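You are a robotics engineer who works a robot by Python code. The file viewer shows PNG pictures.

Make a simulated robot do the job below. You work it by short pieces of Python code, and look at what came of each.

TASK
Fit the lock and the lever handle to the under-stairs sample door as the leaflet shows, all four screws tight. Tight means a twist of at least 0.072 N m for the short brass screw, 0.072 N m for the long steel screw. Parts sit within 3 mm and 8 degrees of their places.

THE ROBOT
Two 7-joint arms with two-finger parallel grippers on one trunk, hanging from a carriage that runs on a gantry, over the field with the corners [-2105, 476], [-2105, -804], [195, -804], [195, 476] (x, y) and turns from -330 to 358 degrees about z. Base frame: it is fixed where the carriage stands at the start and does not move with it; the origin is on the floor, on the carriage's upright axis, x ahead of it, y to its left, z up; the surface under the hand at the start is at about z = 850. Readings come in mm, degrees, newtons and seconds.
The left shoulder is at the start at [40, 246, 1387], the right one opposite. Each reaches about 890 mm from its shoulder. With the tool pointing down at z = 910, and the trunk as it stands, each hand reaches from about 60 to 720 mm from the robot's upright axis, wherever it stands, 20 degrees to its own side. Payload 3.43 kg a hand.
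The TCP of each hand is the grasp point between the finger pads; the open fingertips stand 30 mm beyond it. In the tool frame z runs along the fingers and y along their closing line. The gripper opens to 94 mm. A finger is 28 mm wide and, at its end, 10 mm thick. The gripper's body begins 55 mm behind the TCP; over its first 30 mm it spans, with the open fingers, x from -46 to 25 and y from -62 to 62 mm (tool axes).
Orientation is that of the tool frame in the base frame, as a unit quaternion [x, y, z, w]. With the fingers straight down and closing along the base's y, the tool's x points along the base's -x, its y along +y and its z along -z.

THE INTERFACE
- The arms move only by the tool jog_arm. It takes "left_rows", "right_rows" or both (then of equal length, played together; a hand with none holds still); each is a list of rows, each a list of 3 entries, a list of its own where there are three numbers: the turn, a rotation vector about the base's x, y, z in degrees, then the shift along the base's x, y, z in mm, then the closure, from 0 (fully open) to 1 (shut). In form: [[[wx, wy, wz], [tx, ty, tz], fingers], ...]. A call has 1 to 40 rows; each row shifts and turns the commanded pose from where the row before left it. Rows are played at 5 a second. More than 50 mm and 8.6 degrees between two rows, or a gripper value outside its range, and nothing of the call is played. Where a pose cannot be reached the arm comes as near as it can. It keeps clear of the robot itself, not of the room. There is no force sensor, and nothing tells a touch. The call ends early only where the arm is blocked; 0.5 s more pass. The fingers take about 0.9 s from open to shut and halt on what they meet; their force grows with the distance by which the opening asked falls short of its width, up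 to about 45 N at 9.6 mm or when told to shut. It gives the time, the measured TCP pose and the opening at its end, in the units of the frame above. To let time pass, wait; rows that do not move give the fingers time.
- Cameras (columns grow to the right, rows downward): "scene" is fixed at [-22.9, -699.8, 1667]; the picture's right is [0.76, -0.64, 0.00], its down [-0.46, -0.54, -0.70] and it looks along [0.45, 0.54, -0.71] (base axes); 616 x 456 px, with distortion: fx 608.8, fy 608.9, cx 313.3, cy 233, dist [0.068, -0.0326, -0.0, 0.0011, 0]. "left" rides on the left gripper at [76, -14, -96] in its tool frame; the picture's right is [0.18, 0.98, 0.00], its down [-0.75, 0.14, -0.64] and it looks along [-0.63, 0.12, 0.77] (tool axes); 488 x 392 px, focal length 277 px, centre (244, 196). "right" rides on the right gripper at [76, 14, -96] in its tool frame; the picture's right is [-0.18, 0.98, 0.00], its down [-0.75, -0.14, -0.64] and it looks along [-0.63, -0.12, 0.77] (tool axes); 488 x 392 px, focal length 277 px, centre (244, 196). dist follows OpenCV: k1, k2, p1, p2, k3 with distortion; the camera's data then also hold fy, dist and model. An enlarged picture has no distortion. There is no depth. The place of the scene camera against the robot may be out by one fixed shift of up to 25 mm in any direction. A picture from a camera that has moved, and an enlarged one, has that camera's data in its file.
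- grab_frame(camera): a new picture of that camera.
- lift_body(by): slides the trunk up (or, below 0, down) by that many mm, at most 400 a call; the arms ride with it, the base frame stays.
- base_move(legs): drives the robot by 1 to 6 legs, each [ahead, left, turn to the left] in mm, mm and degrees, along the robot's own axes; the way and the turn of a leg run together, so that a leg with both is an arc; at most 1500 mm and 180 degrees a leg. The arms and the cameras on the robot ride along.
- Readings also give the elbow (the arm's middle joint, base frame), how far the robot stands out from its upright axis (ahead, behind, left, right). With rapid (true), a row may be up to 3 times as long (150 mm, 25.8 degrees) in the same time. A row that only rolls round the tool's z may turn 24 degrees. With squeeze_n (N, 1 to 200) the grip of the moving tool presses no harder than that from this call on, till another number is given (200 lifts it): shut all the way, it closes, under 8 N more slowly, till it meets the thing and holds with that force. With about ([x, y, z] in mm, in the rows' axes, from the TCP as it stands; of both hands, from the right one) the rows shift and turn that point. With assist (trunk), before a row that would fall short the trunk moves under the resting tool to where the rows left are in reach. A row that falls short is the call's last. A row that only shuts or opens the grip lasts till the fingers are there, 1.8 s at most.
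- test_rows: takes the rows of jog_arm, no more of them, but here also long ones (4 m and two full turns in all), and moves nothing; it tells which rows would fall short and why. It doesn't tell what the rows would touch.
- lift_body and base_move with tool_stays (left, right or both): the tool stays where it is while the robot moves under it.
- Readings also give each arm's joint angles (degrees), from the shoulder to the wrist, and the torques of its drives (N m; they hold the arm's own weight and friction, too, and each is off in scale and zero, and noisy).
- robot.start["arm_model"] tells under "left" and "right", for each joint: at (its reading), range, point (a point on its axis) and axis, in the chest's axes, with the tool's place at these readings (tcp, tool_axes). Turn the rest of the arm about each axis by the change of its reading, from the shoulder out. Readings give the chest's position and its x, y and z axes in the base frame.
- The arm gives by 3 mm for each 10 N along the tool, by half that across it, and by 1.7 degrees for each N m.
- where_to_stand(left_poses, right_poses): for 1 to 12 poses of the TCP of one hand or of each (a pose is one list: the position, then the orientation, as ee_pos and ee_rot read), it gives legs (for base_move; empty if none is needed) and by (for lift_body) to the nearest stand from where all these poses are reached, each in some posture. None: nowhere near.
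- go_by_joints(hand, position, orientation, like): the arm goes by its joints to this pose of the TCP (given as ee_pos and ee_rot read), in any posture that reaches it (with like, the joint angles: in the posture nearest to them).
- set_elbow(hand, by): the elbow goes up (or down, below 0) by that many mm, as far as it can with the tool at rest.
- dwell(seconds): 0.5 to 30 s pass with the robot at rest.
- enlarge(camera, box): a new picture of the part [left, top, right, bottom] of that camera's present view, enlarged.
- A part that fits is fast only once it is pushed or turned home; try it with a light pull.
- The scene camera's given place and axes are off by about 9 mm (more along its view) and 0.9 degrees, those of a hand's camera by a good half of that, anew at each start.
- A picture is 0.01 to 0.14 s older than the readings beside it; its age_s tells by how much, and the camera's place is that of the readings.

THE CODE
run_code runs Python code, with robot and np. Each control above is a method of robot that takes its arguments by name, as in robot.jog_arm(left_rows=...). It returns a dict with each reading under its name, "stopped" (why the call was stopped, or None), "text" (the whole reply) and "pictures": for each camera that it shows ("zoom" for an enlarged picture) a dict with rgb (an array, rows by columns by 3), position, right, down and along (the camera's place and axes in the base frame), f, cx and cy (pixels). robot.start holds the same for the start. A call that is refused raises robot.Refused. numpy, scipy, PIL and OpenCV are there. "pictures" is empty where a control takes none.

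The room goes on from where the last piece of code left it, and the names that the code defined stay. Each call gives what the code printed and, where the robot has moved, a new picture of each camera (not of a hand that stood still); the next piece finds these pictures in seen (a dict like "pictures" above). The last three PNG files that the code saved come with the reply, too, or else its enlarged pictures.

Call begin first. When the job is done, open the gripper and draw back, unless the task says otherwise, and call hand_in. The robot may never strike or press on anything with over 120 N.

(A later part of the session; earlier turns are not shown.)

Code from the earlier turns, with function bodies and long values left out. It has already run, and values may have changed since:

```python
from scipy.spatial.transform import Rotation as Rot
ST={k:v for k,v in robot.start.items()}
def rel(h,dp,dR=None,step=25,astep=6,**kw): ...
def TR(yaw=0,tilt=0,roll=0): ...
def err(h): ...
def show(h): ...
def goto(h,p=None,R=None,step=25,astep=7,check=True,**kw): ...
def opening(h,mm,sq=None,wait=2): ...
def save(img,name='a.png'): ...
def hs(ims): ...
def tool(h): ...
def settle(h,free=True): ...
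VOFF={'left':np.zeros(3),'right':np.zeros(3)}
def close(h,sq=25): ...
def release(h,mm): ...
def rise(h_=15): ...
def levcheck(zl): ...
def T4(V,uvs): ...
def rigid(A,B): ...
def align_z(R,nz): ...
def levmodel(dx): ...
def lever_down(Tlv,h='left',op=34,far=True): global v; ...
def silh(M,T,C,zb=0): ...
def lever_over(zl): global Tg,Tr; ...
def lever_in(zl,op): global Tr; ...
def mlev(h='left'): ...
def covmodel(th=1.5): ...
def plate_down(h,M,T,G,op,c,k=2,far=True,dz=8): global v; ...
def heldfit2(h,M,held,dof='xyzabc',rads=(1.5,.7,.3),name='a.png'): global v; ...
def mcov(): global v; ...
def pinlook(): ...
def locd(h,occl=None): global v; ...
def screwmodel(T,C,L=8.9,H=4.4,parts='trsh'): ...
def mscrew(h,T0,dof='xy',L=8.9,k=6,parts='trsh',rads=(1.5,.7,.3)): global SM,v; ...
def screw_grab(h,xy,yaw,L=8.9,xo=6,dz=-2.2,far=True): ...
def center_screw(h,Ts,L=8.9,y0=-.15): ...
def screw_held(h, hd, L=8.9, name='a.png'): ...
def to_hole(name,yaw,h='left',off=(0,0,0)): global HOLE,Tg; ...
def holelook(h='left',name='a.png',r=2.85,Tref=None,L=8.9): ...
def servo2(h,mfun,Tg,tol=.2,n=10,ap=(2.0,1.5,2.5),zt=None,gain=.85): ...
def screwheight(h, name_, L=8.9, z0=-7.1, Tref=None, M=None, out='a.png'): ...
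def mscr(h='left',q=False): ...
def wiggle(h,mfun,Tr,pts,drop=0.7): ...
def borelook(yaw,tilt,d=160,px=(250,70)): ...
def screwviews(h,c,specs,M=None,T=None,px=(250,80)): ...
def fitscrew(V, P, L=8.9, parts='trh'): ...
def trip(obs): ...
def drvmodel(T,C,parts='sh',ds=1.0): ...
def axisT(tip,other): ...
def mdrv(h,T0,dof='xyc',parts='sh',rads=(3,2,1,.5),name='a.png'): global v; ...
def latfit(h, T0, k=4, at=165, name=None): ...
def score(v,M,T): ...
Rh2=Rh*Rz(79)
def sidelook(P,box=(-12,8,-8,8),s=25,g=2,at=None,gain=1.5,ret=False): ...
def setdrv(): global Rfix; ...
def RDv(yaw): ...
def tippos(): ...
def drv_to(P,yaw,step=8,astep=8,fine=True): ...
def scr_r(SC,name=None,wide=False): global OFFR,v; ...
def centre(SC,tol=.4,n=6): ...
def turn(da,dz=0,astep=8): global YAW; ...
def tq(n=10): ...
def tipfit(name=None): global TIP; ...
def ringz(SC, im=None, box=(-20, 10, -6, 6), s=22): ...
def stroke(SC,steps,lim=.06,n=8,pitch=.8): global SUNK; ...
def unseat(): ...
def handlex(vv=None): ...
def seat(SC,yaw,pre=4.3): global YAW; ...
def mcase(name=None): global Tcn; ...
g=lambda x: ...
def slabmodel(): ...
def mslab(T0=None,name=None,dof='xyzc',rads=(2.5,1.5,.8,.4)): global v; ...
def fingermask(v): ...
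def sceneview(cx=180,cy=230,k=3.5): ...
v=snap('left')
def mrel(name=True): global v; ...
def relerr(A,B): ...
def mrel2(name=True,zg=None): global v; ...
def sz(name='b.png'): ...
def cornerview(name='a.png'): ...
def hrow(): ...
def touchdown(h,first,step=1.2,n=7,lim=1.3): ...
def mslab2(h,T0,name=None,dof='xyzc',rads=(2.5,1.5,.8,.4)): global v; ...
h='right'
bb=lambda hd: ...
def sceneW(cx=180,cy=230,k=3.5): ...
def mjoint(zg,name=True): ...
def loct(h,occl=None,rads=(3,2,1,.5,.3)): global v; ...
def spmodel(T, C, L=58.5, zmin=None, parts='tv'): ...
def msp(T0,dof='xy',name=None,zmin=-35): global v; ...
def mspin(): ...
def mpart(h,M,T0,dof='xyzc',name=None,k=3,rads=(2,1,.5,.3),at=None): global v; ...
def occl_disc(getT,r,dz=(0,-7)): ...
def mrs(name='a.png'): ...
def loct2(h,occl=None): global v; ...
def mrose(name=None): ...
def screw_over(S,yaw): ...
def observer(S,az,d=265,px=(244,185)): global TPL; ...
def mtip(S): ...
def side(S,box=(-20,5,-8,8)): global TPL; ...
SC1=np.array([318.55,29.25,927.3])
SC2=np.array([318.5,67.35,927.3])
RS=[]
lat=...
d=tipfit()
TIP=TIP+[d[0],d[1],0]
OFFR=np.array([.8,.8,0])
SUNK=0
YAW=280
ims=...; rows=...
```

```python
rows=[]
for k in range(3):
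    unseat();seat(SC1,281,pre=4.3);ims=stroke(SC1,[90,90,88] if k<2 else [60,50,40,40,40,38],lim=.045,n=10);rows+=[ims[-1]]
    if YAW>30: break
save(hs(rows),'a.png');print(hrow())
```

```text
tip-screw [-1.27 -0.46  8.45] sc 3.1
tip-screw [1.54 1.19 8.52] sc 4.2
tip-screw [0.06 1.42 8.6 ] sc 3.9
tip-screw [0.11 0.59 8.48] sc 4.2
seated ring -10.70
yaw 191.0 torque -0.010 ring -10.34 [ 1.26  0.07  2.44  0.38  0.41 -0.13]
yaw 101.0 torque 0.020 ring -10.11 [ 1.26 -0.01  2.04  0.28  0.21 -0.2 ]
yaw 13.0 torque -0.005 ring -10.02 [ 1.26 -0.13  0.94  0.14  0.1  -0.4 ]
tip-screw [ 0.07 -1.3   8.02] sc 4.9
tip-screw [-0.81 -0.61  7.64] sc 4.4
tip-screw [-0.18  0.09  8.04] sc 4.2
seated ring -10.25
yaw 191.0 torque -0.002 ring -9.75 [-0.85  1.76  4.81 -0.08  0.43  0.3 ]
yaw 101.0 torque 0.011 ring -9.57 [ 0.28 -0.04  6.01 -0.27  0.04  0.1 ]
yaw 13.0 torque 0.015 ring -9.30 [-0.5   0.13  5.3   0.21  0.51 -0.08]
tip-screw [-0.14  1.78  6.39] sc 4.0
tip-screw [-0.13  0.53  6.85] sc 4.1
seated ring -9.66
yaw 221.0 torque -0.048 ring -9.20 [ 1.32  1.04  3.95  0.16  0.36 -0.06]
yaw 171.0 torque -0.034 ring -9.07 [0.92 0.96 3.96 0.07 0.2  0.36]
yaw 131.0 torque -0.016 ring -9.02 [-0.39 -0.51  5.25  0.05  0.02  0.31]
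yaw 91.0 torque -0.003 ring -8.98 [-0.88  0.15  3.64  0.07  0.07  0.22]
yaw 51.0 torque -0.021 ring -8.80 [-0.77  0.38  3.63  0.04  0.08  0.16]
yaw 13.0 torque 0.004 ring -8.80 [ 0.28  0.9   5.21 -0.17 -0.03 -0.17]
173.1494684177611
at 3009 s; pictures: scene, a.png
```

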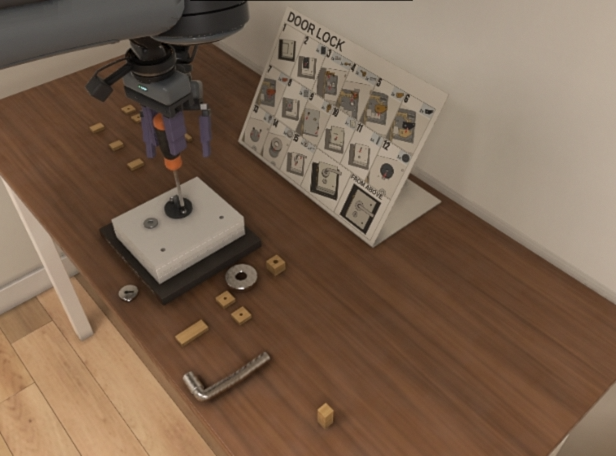

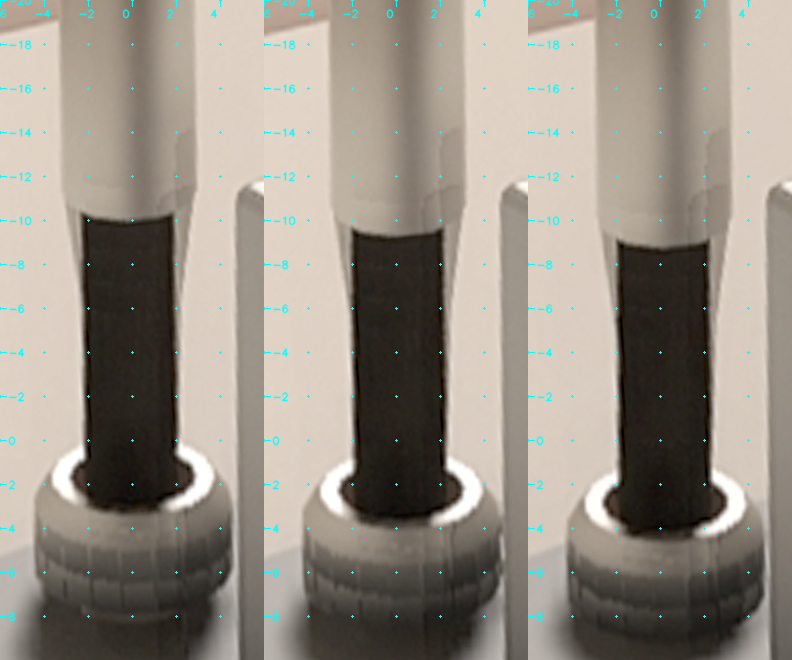

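```python
rel(h,[0,0,6],step=2,free=False);rel(h,[0,0,9],step=3,free=False);settle(h);TPL=loct2('left')
print('nominal tip over SC1',tippos()-SC1-OFFR,'SUNK',SUNK,ST['right_opening']);save(sidelook(SC1,(-20,10,-7,7),s=22),'a.png');print('zero',tq(12)[0].mean());tipfit()
```

```text
nominal tip over SC1 [-0.11  0.57  7.39] SUNK 2.977777777777778 29.8
zero 0.0025000000000000005
tip shift in tool [0.57 0.66 0.  ]
at 3018 s; pictures: scene, right, a.png
```

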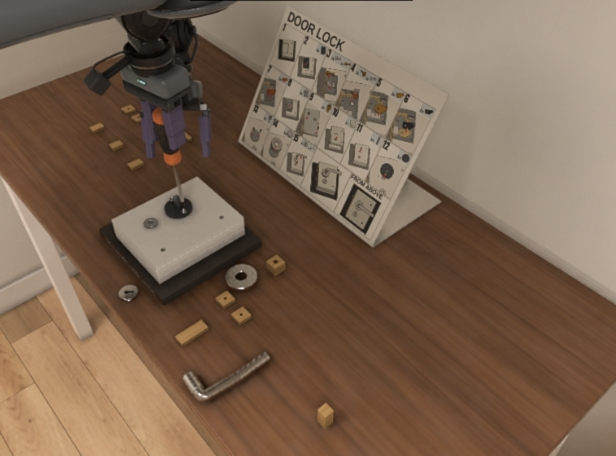

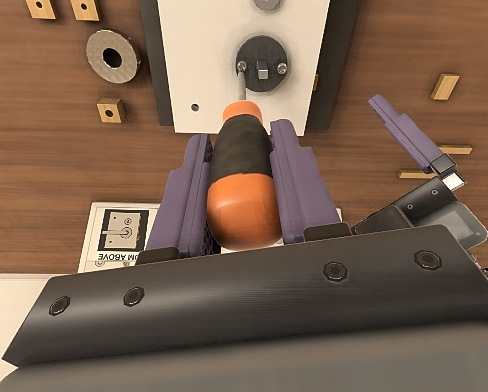

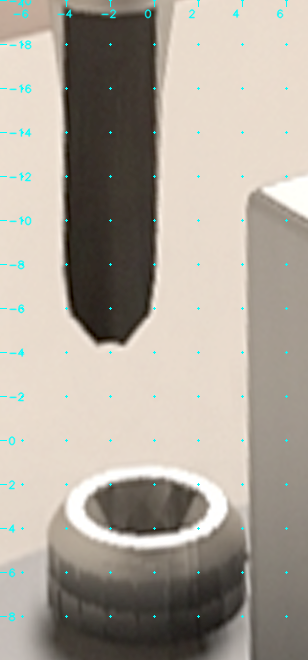

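```python
import inspect
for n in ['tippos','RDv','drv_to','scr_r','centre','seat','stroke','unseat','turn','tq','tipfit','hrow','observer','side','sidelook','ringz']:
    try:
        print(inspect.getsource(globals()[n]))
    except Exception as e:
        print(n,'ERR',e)
print(TIP,OFFR,SUNK,YAW,SC1,SC2)
show()
```

```text
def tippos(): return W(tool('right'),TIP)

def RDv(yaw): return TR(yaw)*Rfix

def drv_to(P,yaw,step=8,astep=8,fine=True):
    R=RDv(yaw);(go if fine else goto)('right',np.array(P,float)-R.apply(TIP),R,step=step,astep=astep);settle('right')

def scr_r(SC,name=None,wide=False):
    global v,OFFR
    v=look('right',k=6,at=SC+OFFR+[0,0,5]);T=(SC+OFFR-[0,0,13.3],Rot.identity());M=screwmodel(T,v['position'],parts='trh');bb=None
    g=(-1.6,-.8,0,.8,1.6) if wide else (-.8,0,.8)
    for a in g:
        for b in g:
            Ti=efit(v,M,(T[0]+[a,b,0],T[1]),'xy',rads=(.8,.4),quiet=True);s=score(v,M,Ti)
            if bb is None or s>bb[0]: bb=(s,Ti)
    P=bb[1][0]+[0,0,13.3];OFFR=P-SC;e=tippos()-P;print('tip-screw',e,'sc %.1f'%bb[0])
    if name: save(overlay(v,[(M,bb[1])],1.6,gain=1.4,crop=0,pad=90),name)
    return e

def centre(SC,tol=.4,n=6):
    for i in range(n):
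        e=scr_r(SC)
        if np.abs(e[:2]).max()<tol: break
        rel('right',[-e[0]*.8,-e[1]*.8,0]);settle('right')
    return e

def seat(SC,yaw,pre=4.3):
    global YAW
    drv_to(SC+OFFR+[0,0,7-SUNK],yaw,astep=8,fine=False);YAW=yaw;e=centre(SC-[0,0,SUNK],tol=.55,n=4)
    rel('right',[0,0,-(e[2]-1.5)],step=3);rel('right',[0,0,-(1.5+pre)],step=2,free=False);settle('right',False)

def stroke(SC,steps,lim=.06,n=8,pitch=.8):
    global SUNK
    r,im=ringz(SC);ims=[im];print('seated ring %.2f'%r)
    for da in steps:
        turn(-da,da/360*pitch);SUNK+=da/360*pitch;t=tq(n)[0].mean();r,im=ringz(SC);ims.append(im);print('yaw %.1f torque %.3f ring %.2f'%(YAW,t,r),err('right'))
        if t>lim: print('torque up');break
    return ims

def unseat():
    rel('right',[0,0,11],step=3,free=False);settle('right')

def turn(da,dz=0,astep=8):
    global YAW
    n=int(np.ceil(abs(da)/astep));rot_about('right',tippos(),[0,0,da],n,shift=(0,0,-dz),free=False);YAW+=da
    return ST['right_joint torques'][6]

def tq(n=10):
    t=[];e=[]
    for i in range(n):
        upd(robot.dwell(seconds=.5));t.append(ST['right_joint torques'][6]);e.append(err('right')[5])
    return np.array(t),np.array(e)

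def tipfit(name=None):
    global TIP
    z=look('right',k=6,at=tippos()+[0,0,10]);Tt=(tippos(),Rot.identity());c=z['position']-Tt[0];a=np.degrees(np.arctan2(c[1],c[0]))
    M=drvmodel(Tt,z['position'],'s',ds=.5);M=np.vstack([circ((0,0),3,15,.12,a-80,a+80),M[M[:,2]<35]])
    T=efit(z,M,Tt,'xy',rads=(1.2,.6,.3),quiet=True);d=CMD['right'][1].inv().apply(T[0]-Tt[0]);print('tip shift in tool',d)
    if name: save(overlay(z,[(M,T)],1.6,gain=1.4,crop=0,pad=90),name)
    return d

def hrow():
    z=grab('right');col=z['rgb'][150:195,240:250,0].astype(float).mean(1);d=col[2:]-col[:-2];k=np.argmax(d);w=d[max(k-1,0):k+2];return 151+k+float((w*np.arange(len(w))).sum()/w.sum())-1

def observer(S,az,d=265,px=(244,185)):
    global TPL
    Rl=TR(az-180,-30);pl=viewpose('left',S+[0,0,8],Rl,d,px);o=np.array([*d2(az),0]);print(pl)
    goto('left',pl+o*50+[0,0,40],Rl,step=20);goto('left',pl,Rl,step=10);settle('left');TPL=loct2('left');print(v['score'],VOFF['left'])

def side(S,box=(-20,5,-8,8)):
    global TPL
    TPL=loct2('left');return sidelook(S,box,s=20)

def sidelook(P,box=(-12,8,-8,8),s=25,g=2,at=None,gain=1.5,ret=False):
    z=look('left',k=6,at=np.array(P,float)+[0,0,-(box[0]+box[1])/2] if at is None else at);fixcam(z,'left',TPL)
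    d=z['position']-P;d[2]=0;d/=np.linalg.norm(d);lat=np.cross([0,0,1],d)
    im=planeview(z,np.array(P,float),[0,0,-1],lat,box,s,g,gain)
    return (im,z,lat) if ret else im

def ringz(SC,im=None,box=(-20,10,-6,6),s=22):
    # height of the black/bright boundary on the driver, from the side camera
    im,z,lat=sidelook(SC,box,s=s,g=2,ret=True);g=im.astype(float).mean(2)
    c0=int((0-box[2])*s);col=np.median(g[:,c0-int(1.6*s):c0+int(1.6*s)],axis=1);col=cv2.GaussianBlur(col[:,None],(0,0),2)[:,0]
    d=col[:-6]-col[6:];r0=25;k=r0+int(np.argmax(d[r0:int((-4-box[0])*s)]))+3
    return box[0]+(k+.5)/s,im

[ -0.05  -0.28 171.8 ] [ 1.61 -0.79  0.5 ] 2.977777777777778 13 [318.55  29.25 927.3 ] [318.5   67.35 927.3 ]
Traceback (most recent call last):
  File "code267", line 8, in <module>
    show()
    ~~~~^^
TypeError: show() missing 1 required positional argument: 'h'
at 3018 s; pictures: none, as the robot has not moved
```

```python
show('right');print(tippos(),tippos()-SC1,hrow())
im=side(SC1,box=(-20,8,-10,10));save(im,'a.png')
TIP0=TIP.copy();TIP=TIP.copy();TIP[2]=174.7
d=tipfit('b.png')
```

```text
right cmd [ 319.8    28.98 1106.99] err [-0.3   0.42 -0.49 -0.19 -0.2   0.04] open 29.8 q [  90   10 -107   91  -73   -1  159]
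[320.04  29.03 935.19] [ 1.49 -0.22  7.89] 173.14307504575962
tip shift in tool [-0.25  0.54  0.  ]
at 3018 s; pictures: a.png, b.png
```

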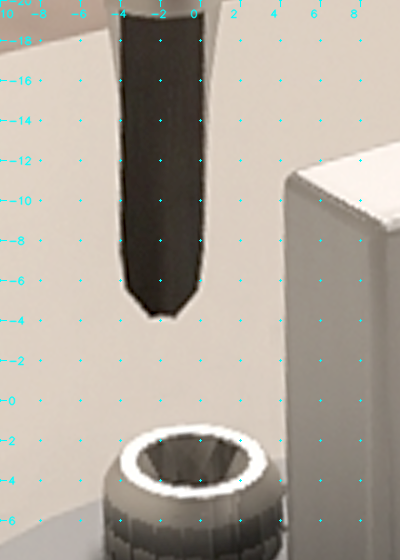

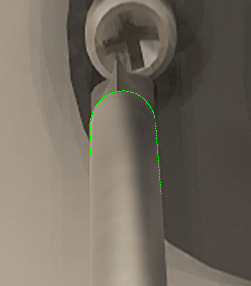

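```python
TIP+= [d[0],d[1],0];print(TIP)
seat(SC1,281,pre=4.4)
r,im=ringz(SC1,box=(-22,12,-8,8));print(r,tippos()-SC1,hrow(),tq(8)[0].mean(),err('right'));save(im,'a.png')
```

```text
[ -0.3    0.25 174.7 ]
tip-screw [ 0.14 -0.22  8.61] sc 4.7
-8.840909090909092 [ 2.38 -0.3  -6.89] 173.19021134593993 0.010000000000000002 [ 0.83 -0.6   2.19  0.3   0.2   0.02]
at 3032 s; pictures: scene, right, a.png
```

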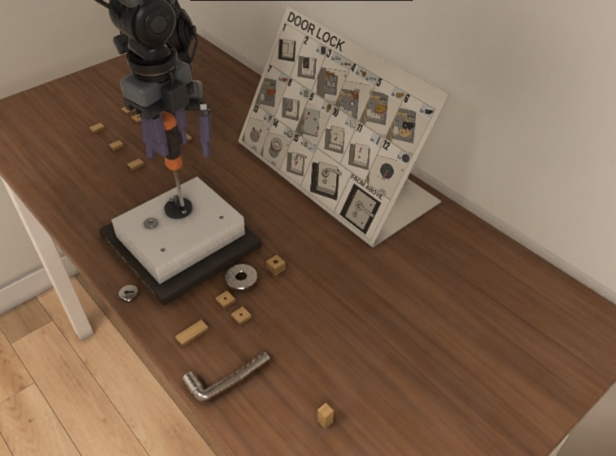

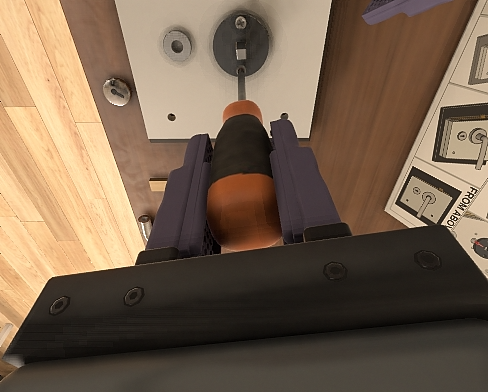

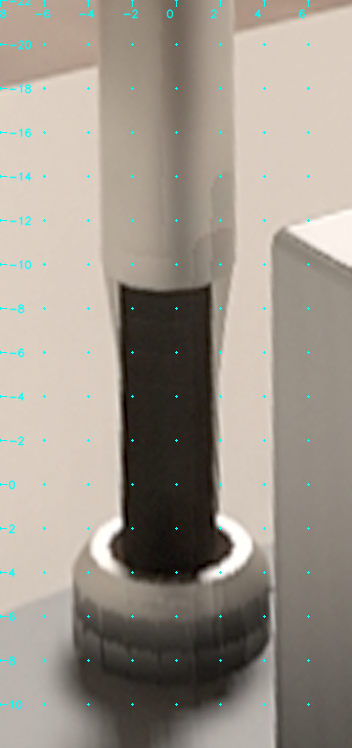

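```python
ims=stroke(SC1,[20]*7,lim=.04,n=12,pitch=.8);print(SUNK,hrow());save(hs(ims[::2]+[ims[-1]]),'a.png')
```

```text
seated ring -8.61
yaw 261.0 torque -0.020 ring -8.43 [ 2.01  0.41  3.13 -0.14  0.2   0.46]
yaw 241.0 torque -0.032 ring -8.48 [-0.07 -0.06  2.08 -0.02  0.13  0.3 ]
yaw 221.0 torque 0.009 ring -8.39 [-0.41 -0.6   2.92  0.24  0.21  0.29]
yaw 201.0 torque 0.008 ring -8.34 [-0.38 -0.48  2.97  0.16  0.25  0.31]
yaw 181.0 torque -0.016 ring -8.34 [-0.67 -0.5   2.91  0.1   0.08  0.25]
yaw 161.0 torque -0.018 ring -8.34 [-0.56 -0.35  2.96  0.03  0.18 -0.12]
yaw 141.0 torque 0.004 ring -8.20 [-0.82 -0.44  3.    0.02  0.04  0.21]
3.288888888888888 173.09663120567376
at 3083 s; pictures: scene, right, a.png
```

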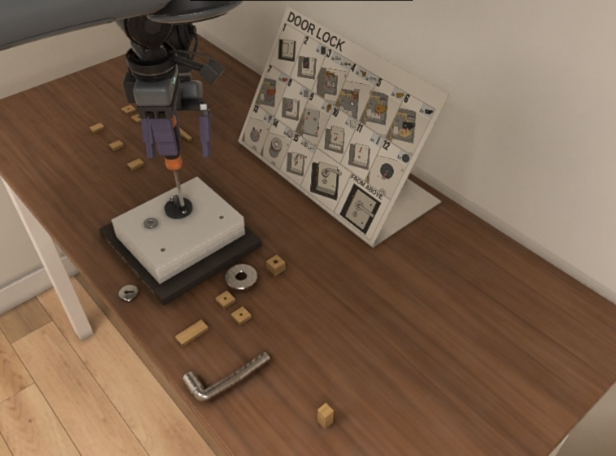

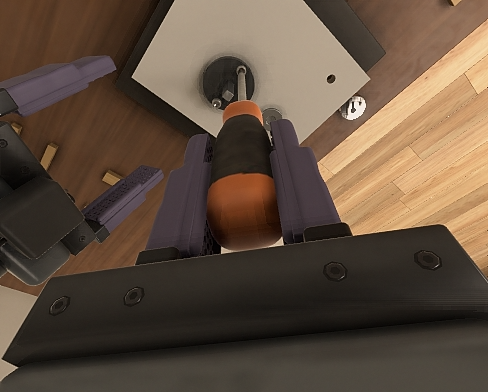

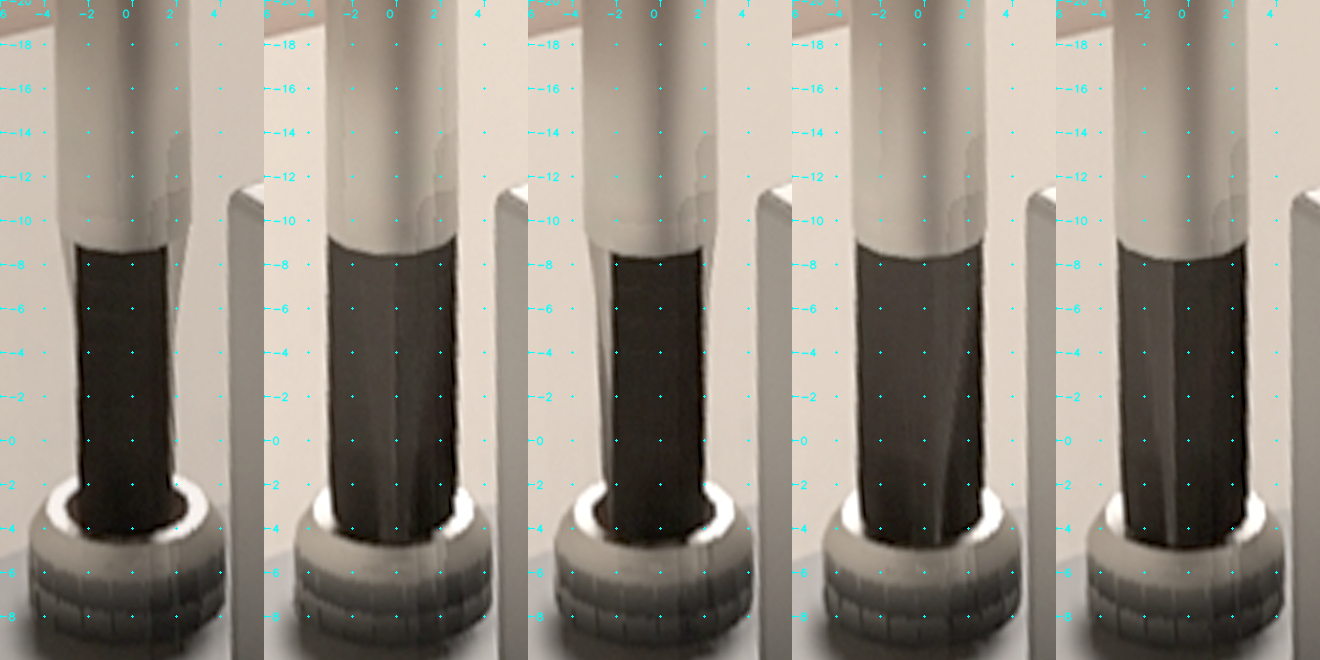

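```python
ims=stroke(SC1,[15]*8,lim=.06,n=14,pitch=.6);print(SUNK,hrow());save(hs(ims[::2]+[ims[-1]]),'a.png')
```

```text
seated ring -8.20
yaw 126.0 torque 0.016 ring -8.34 [-0.01 -0.13  2.23  0.18  0.33  0.22]
yaw 111.0 torque 0.009 ring -8.20 [-0.46  0.51  1.85  0.15  0.19 -0.  ]
yaw 96.0 torque -0.009 ring -8.25 [-0.38  0.65  1.88 -0.16  0.14  0.13]
yaw 81.0 torque 0.009 ring -8.20 [-0.36  0.5   1.8   0.09  0.21  0.05]
yaw 66.0 torque 0.006 ring -8.25 [-0.51  1.23  1.63  0.07  0.45 -0.02]
yaw 51.0 torque 0.030 ring -8.20 [-0.52  0.45  2.45  0.01  0.13  0.15]
yaw 36.0 torque 0.000 ring -8.20 [-0.51 -0.16  2.18  0.19  0.31  0.33]
yaw 21.0 torque 0.043 ring -8.20 [ 0.13  0.89  2.5  -0.08  0.   -0.05]
3.488888888888887 173.17031398667936
at 3152 s; pictures: scene, right, a.png
```

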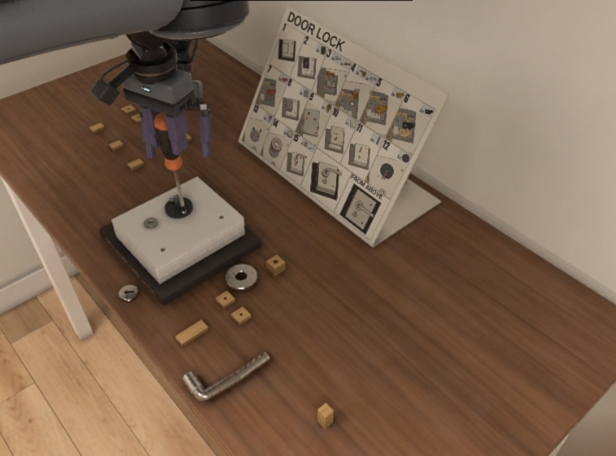

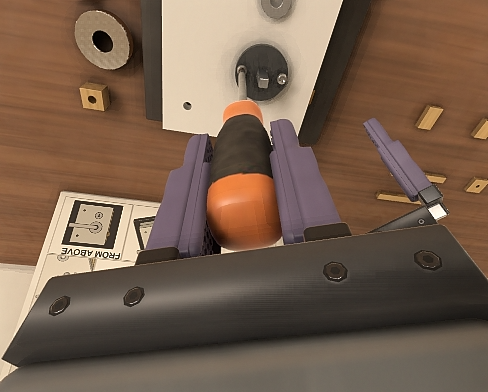

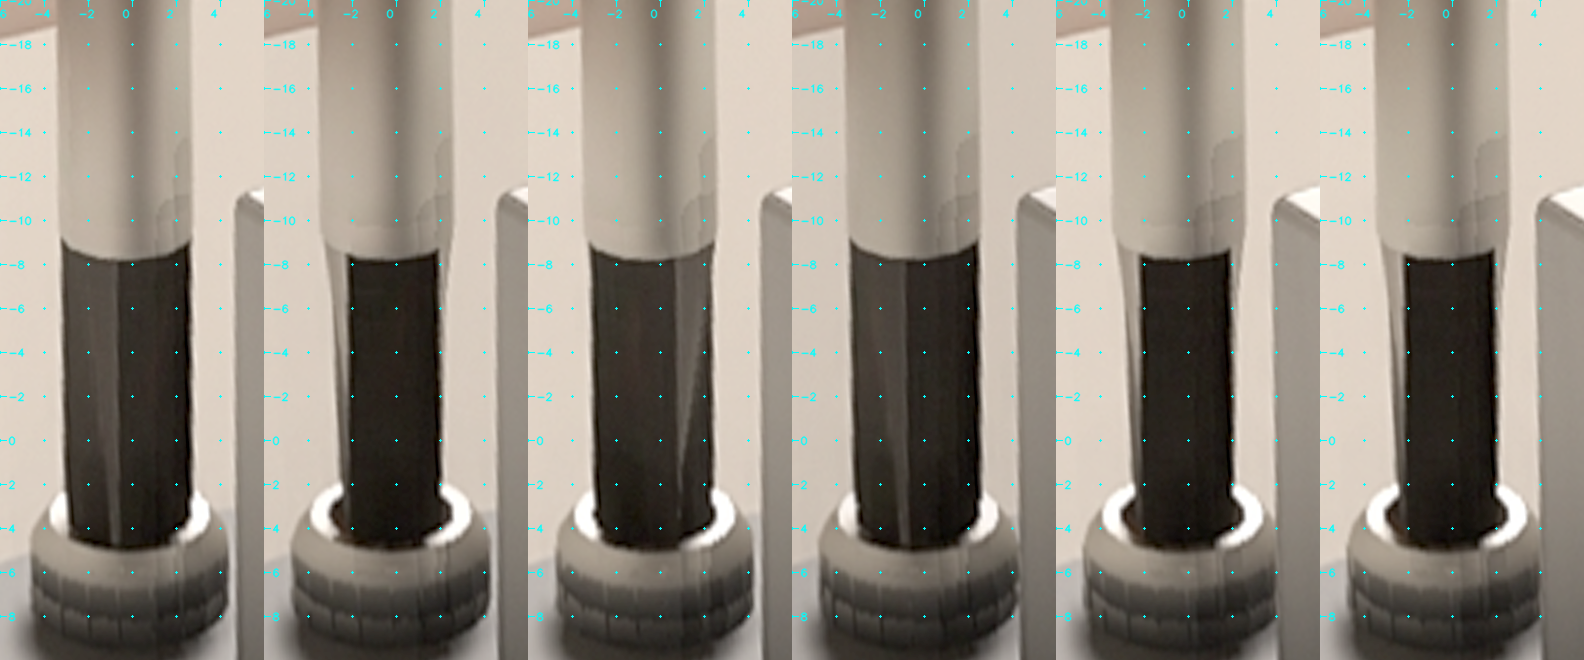

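```python
t,e=tq(60);print(t.mean(),t.std(),t.std()/np.sqrt(len(t)),e.mean())
im=sidelook(SC1,(-4,16,-10,10),s=35);save(im,'a.png')
```

```text
0.05583333333333333 0.04910165192966752 0.006338996006495852 0.13578343836707998
at 3184 s; pictures: scene, a.png
```

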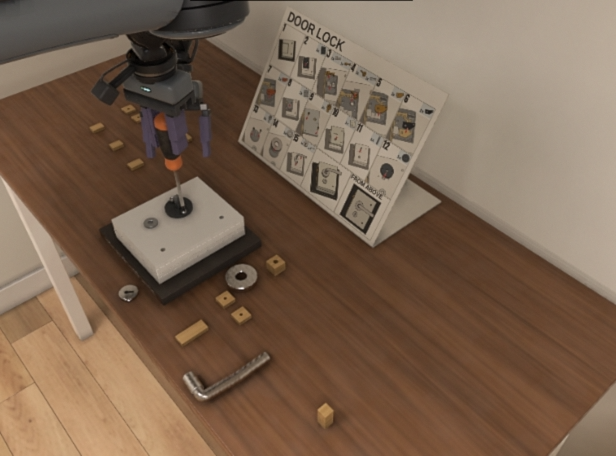

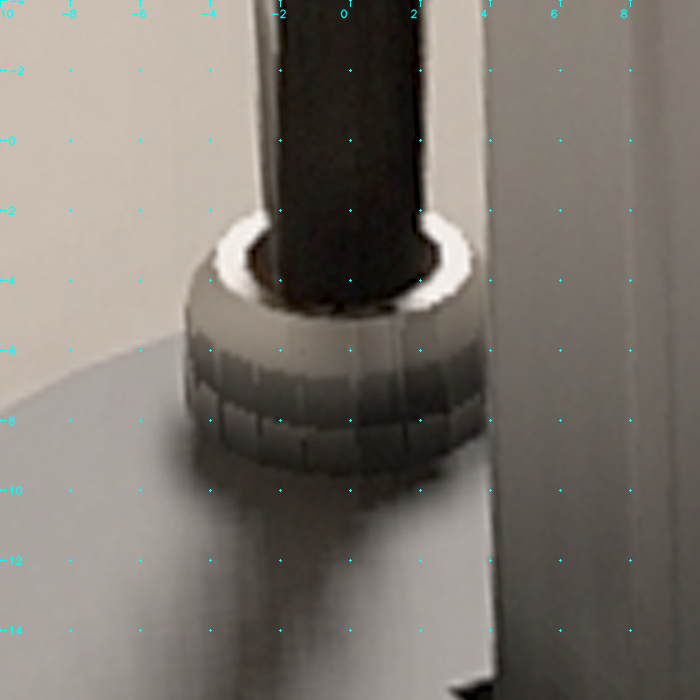

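```python
unseat();t,e=tq(40);print('zero',t.mean(),hrow())
SUNK=3.35
seat(SC1,202,pre=4.4)
r,im=ringz(SC1,box=(-22,12,-8,8));print(r,tippos()-SC1,hrow(),tq(30)[0].mean(),err('right'));save(im,'a.png')
```

```text
zero -0.026750000000000003 173.236276849642
tip-screw [ 0.75 -0.21  6.96] sc 3.1
tip-screw [ 1.41 -0.73  6.85] sc 4.1
tip-screw [0.35 0.18 7.25] sc 4.0
-8.340909090909092 [-0.33  0.06 -7.62] 173.25779625779626 0.06166666666666667 [ 0.85  0.8   1.92  0.09 -0.23  0.14]
at 3231 s; pictures: scene, right, a.png
```

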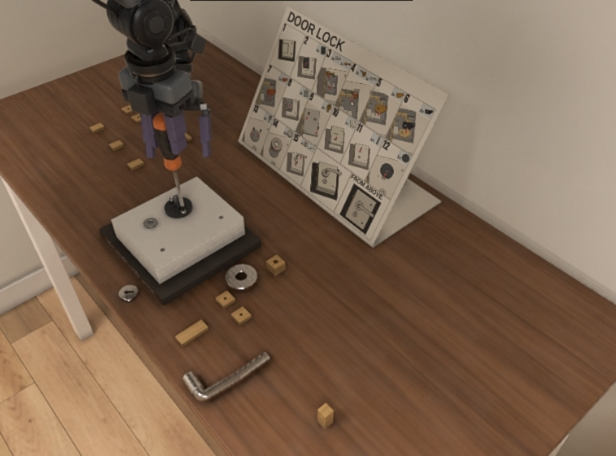

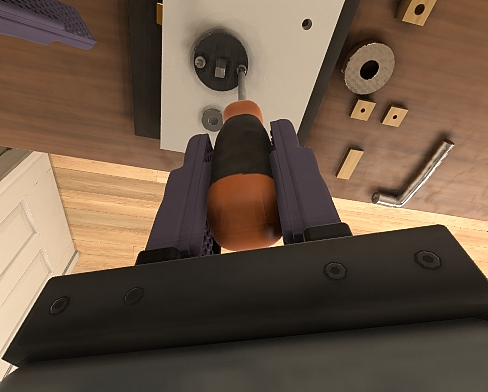

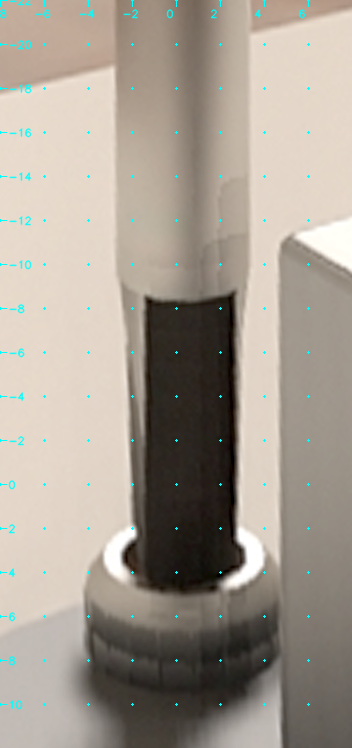

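```python
ims=stroke(SC1,[10]*5,lim=.105,n=30,pitch=0);print(SUNK,hrow());save(hs(ims),'a.png')
```

```text
seated ring -8.25
yaw 192.0 torque 0.040 ring -8.34 [ 0.89  0.56  2.22  0.15  0.02 -0.17]
yaw 182.0 torque 0.036 ring -8.16 [1.24 0.2  2.72 0.15 0.25 0.06]
yaw 172.0 torque 0.068 ring -8.25 [ 0.6   0.24  2.42  0.4   0.13 -0.03]
yaw 162.0 torque 0.086 ring -8.30 [ 1.56 -1.53  1.62  0.07  0.16  0.4 ]
yaw 152.0 torque 0.088 ring -8.39 [ 1.93 -0.72  2.52  0.15 -0.08 -0.11]
3.35 173.2312734082397
at 3317 s; pictures: scene, right, a.png
```

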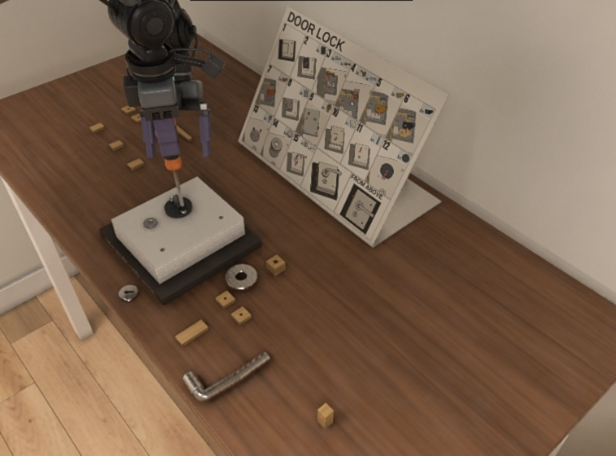

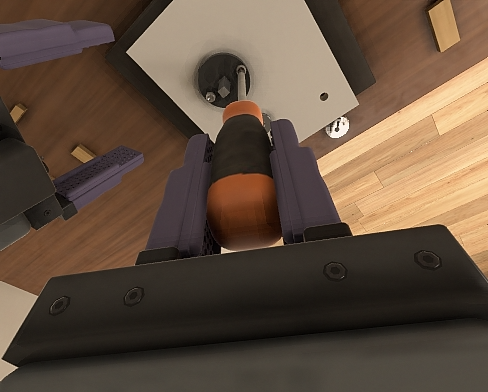

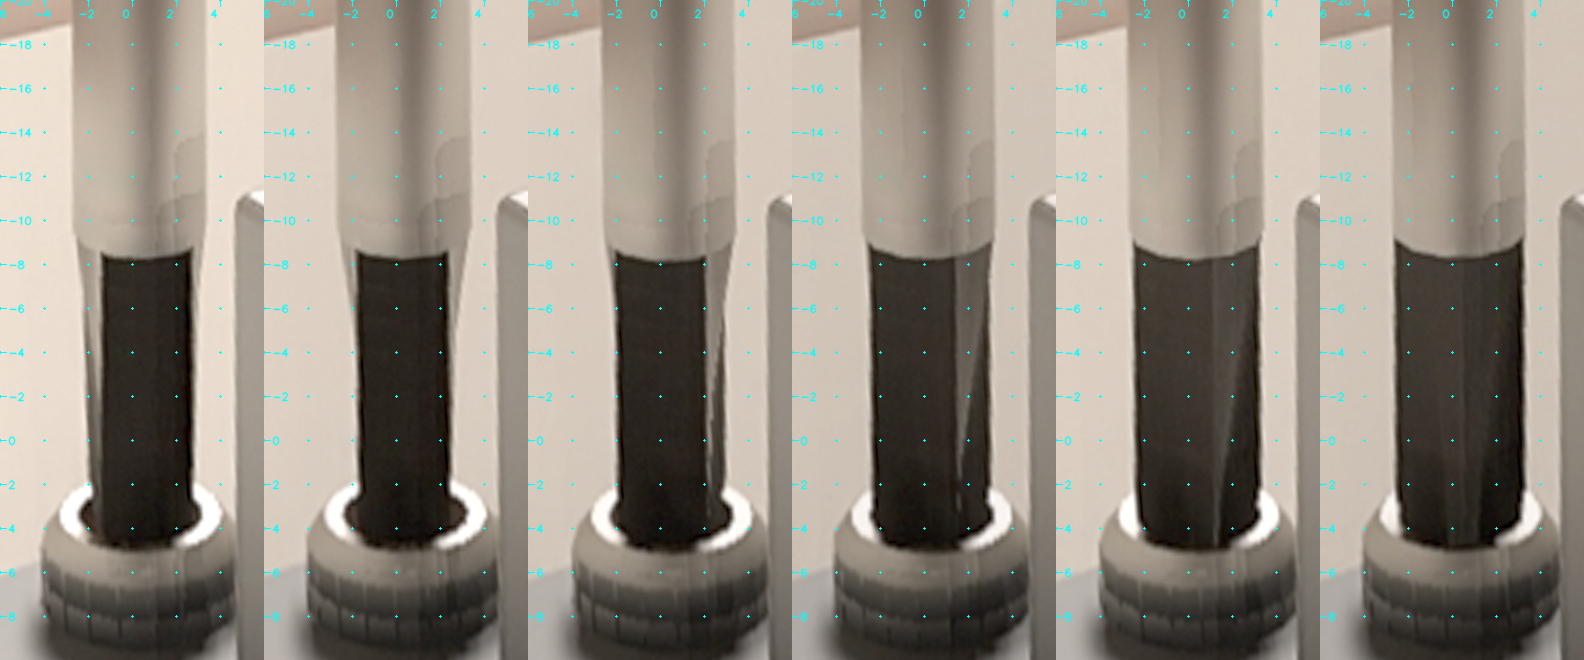

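```python
ims=stroke(SC1,[10]*2,lim=.115,n=40,pitch=0);print(SUNK,hrow());save(hs(ims),'a.png')
```

```text
seated ring -8.39
yaw 142.0 torque 0.085 ring -8.20 [ 1.3   1.68  2.02  0.05 -0.05 -0.26]
yaw 132.0 torque 0.062 ring -8.11 [ 1.06 -0.02  2.62 -0.11  0.16  0.12]
3.35 173.23801787164908
at 3362 s; pictures: scene, right, a.png
```

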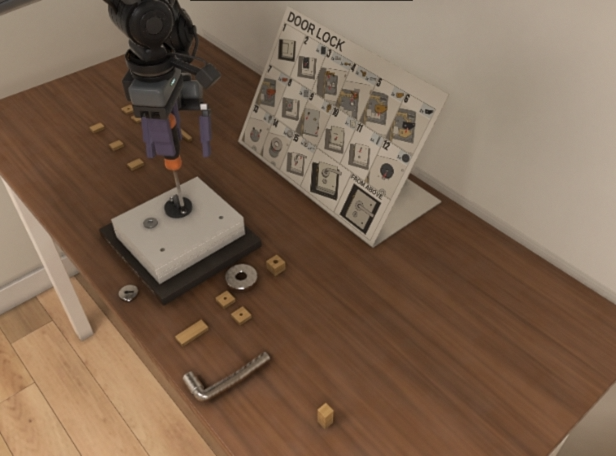

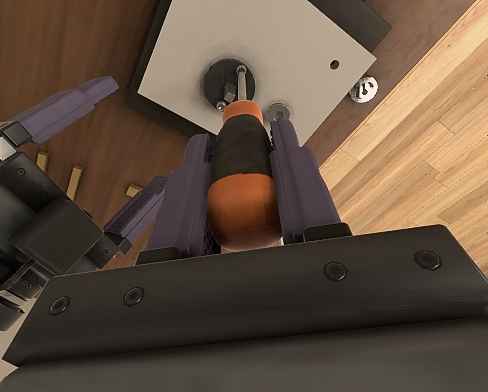

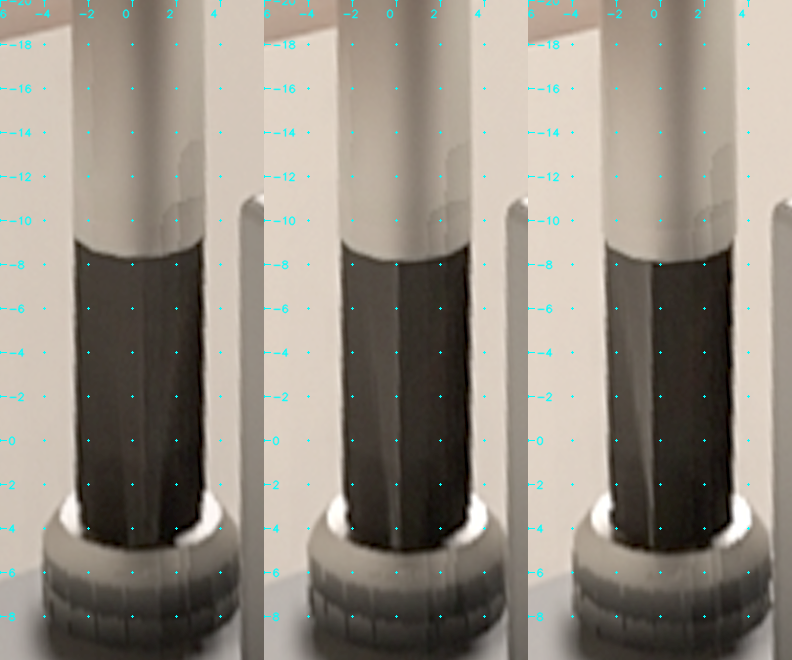

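```python
ims=[sidelook(SC1,(-2,11,-6,6),s=36,gain=2)]
for i in range(3):
    turn(-4,0,astep=1);t,e=tq(40);print(YAW,t.mean(),e.mean(),err('right'))
    ims.append(sidelook(SC1,(-2,11,-6,6),s=36,gain=2))
save(hs(ims),'a.png')
```

```text
128 0.094 0.04979522450414235 [ 0.79 -0.23  2.62  0.01  0.11 -0.08]
124 0.7467499999999999 1.4745622676222305 [ 2.02 -0.04  1.92  0.06 -0.04  1.15]
120 0.207 0.3718338182464035 [ 1.14  0.35  2.42 -0.09 -0.08  0.28]
at 3433 s; pictures: scene, right, a.png
```

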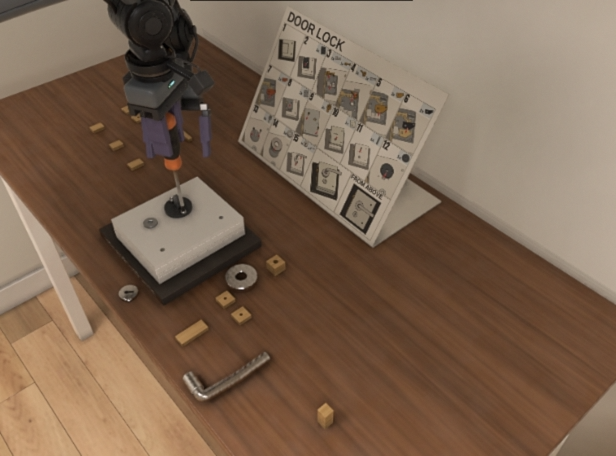

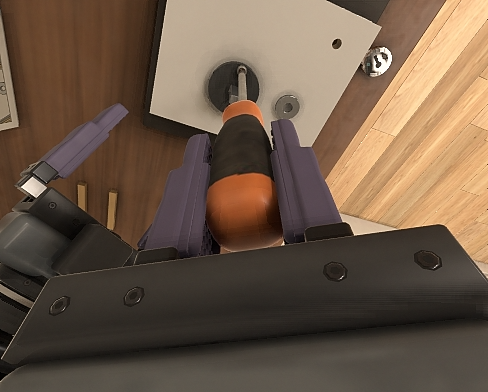

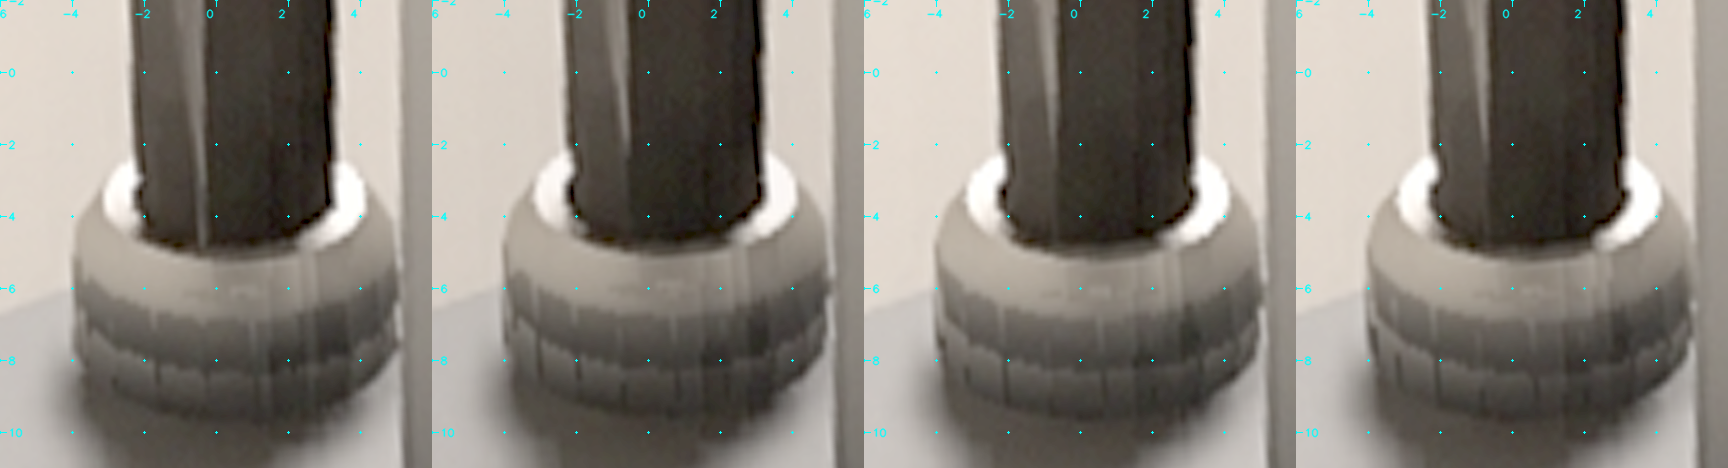

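```python
turn(.4,0,astep=1);unseat();print(hrow(),tq(20)[0].mean(),ST['right_opening'] if 'right_opening' in ST else '')
show('right')
e=scr_r(SC1-[0,0,3.35],'b.png',wide=True)
old=VOFF['left'].copy();im=side(SC1,box=(-22,12,-10,10));print(old,VOFF['left'],v['score']);save(im,'a.png')
d=tipfit()
```

```text
173.19354838709677 0.020999999999999998 30.3
right cmd [ 317.91   28.78 1105.2 ] err [ 1.49  0.22  0.4   0.11 -0.09 -0.13] open 30.3 q [  96    8 -116   93  -64    4   55]
tip-screw [ 0.18 -0.57  6.05] sc 5.0
[-1.44 -1.43 -1.04] [-0.71 -2.29 -1.06] 7.044175
tip shift in tool [-0.45  0.7  -0.  ]
at 3445 s; pictures: scene, right, b.png, a.png
```

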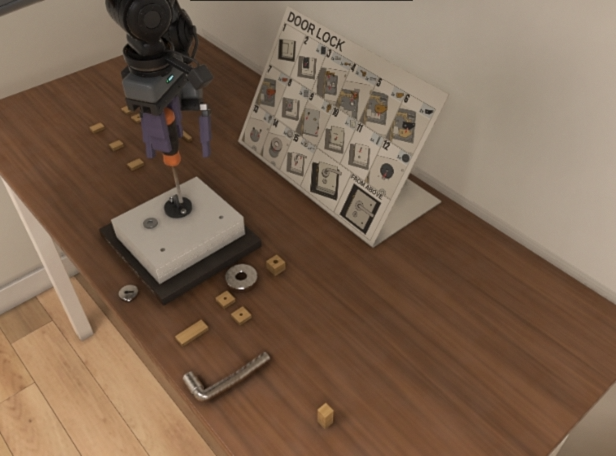

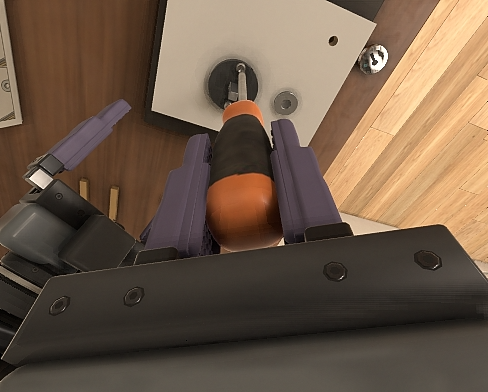

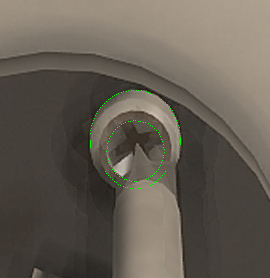

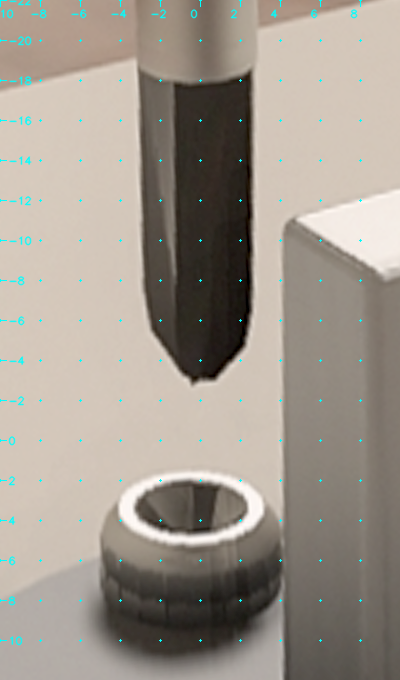

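```python
TIP+=[d[0],d[1],0];print(TIP)
rel('right',[0,0,30],step=8);
drv_to(SC2+OFFR+[0,0,33],200,fine=False)
drv_to(SC2+OFFR+[0,0,33],293,fine=False)
observer(SC2-[0,0,2],50,d=255,px=(244,180))
SUNK=0
drv_to(SC2+OFFR+[0,0,7],293,fine=False);YAW=293
e=scr_r(SC2,'b.png',wide=True)
im=sidelook(SC2,(-24,12,-10,10),s=20);save(im,'a.png');print(hrow(),OFFR);show('right')
```

```text
[ -0.76   0.95 174.7 ]
[384.19 167.08 989.91]
7.389937 [ 0.37 -0.64 -1.27]
tip-screw [-1.3   0.64  6.85] sc 4.6
173.27114020731042 [1.08 0.3  0.5 ]
right cmd [ 316.81   68.15 1109.35] err [ 0.09 -0.05 -0.15  0.14 -0.09  0.  ] open 30.3 q [ 110   -4 -130   93  -47   17 -106]
at 3457 s; pictures: scene, right, left, b.png, a.png
```

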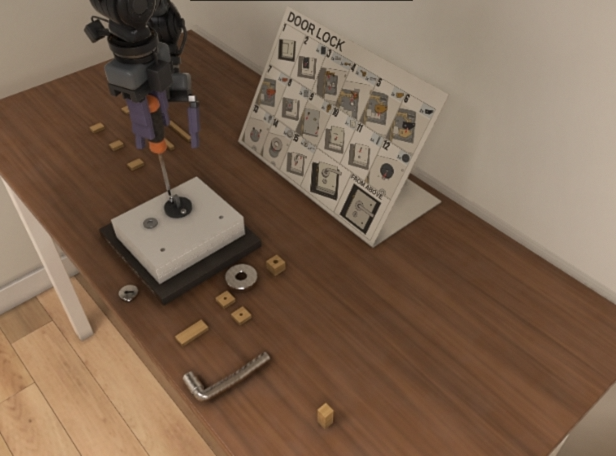

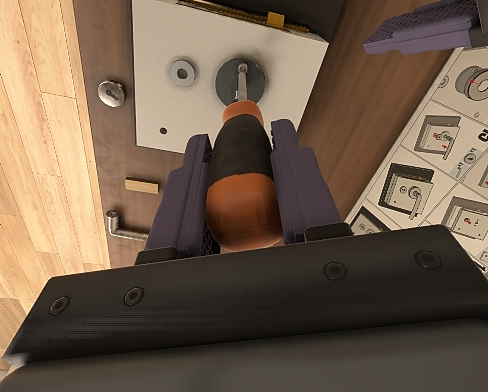

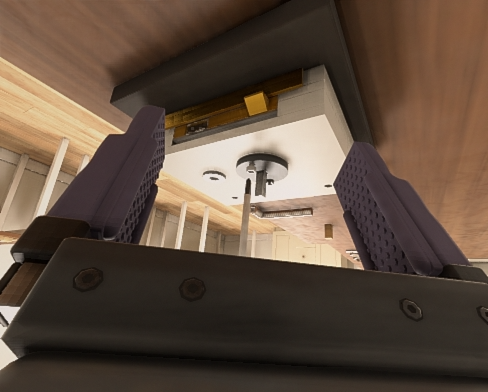

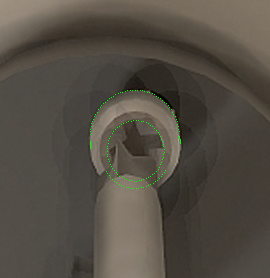

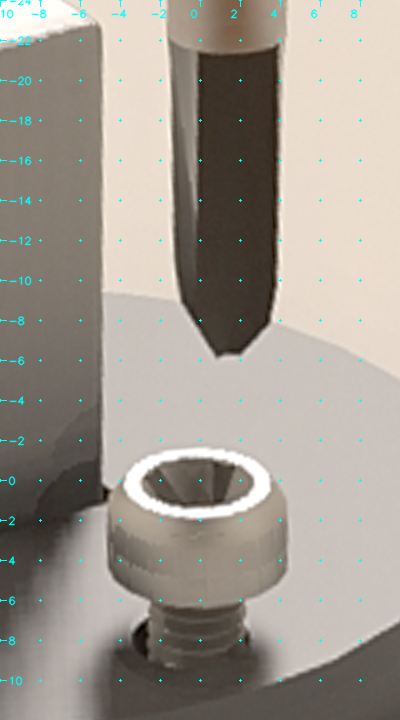

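```python
seat(SC2,293,pre=4.4)
ims=stroke(SC2,[45,45,90,90],lim=.07,n=6,pitch=.8);print(SUNK,hrow());save(hs(ims),'a.png')
```

```text
tip-screw [-0.75 -0.2   6.41] sc 4.7
tip-screw [-0.09  0.43  6.54] sc 4.5
seated ring -11.39
yaw 248.0 torque 0.002 ring -11.43 [ 0.19 -0.31 -0.06 -0.1  -0.2  -0.09]
yaw 203.0 torque -0.058 ring -11.25 [-0.19 -0.24  0.04 -0.26  0.11 -0.11]
yaw 113.0 torque -0.015 ring -11.11 [ 0.04 -0.48  0.94 -0.25  0.07 -0.07]
yaw 23.0 torque -0.017 ring -11.84 [ 0.1  -0.02  2.04 -0.23  0.02 -0.23]
0.6000000000000001 173.20806861499364
at 3482 s; pictures: scene, right, a.png
```

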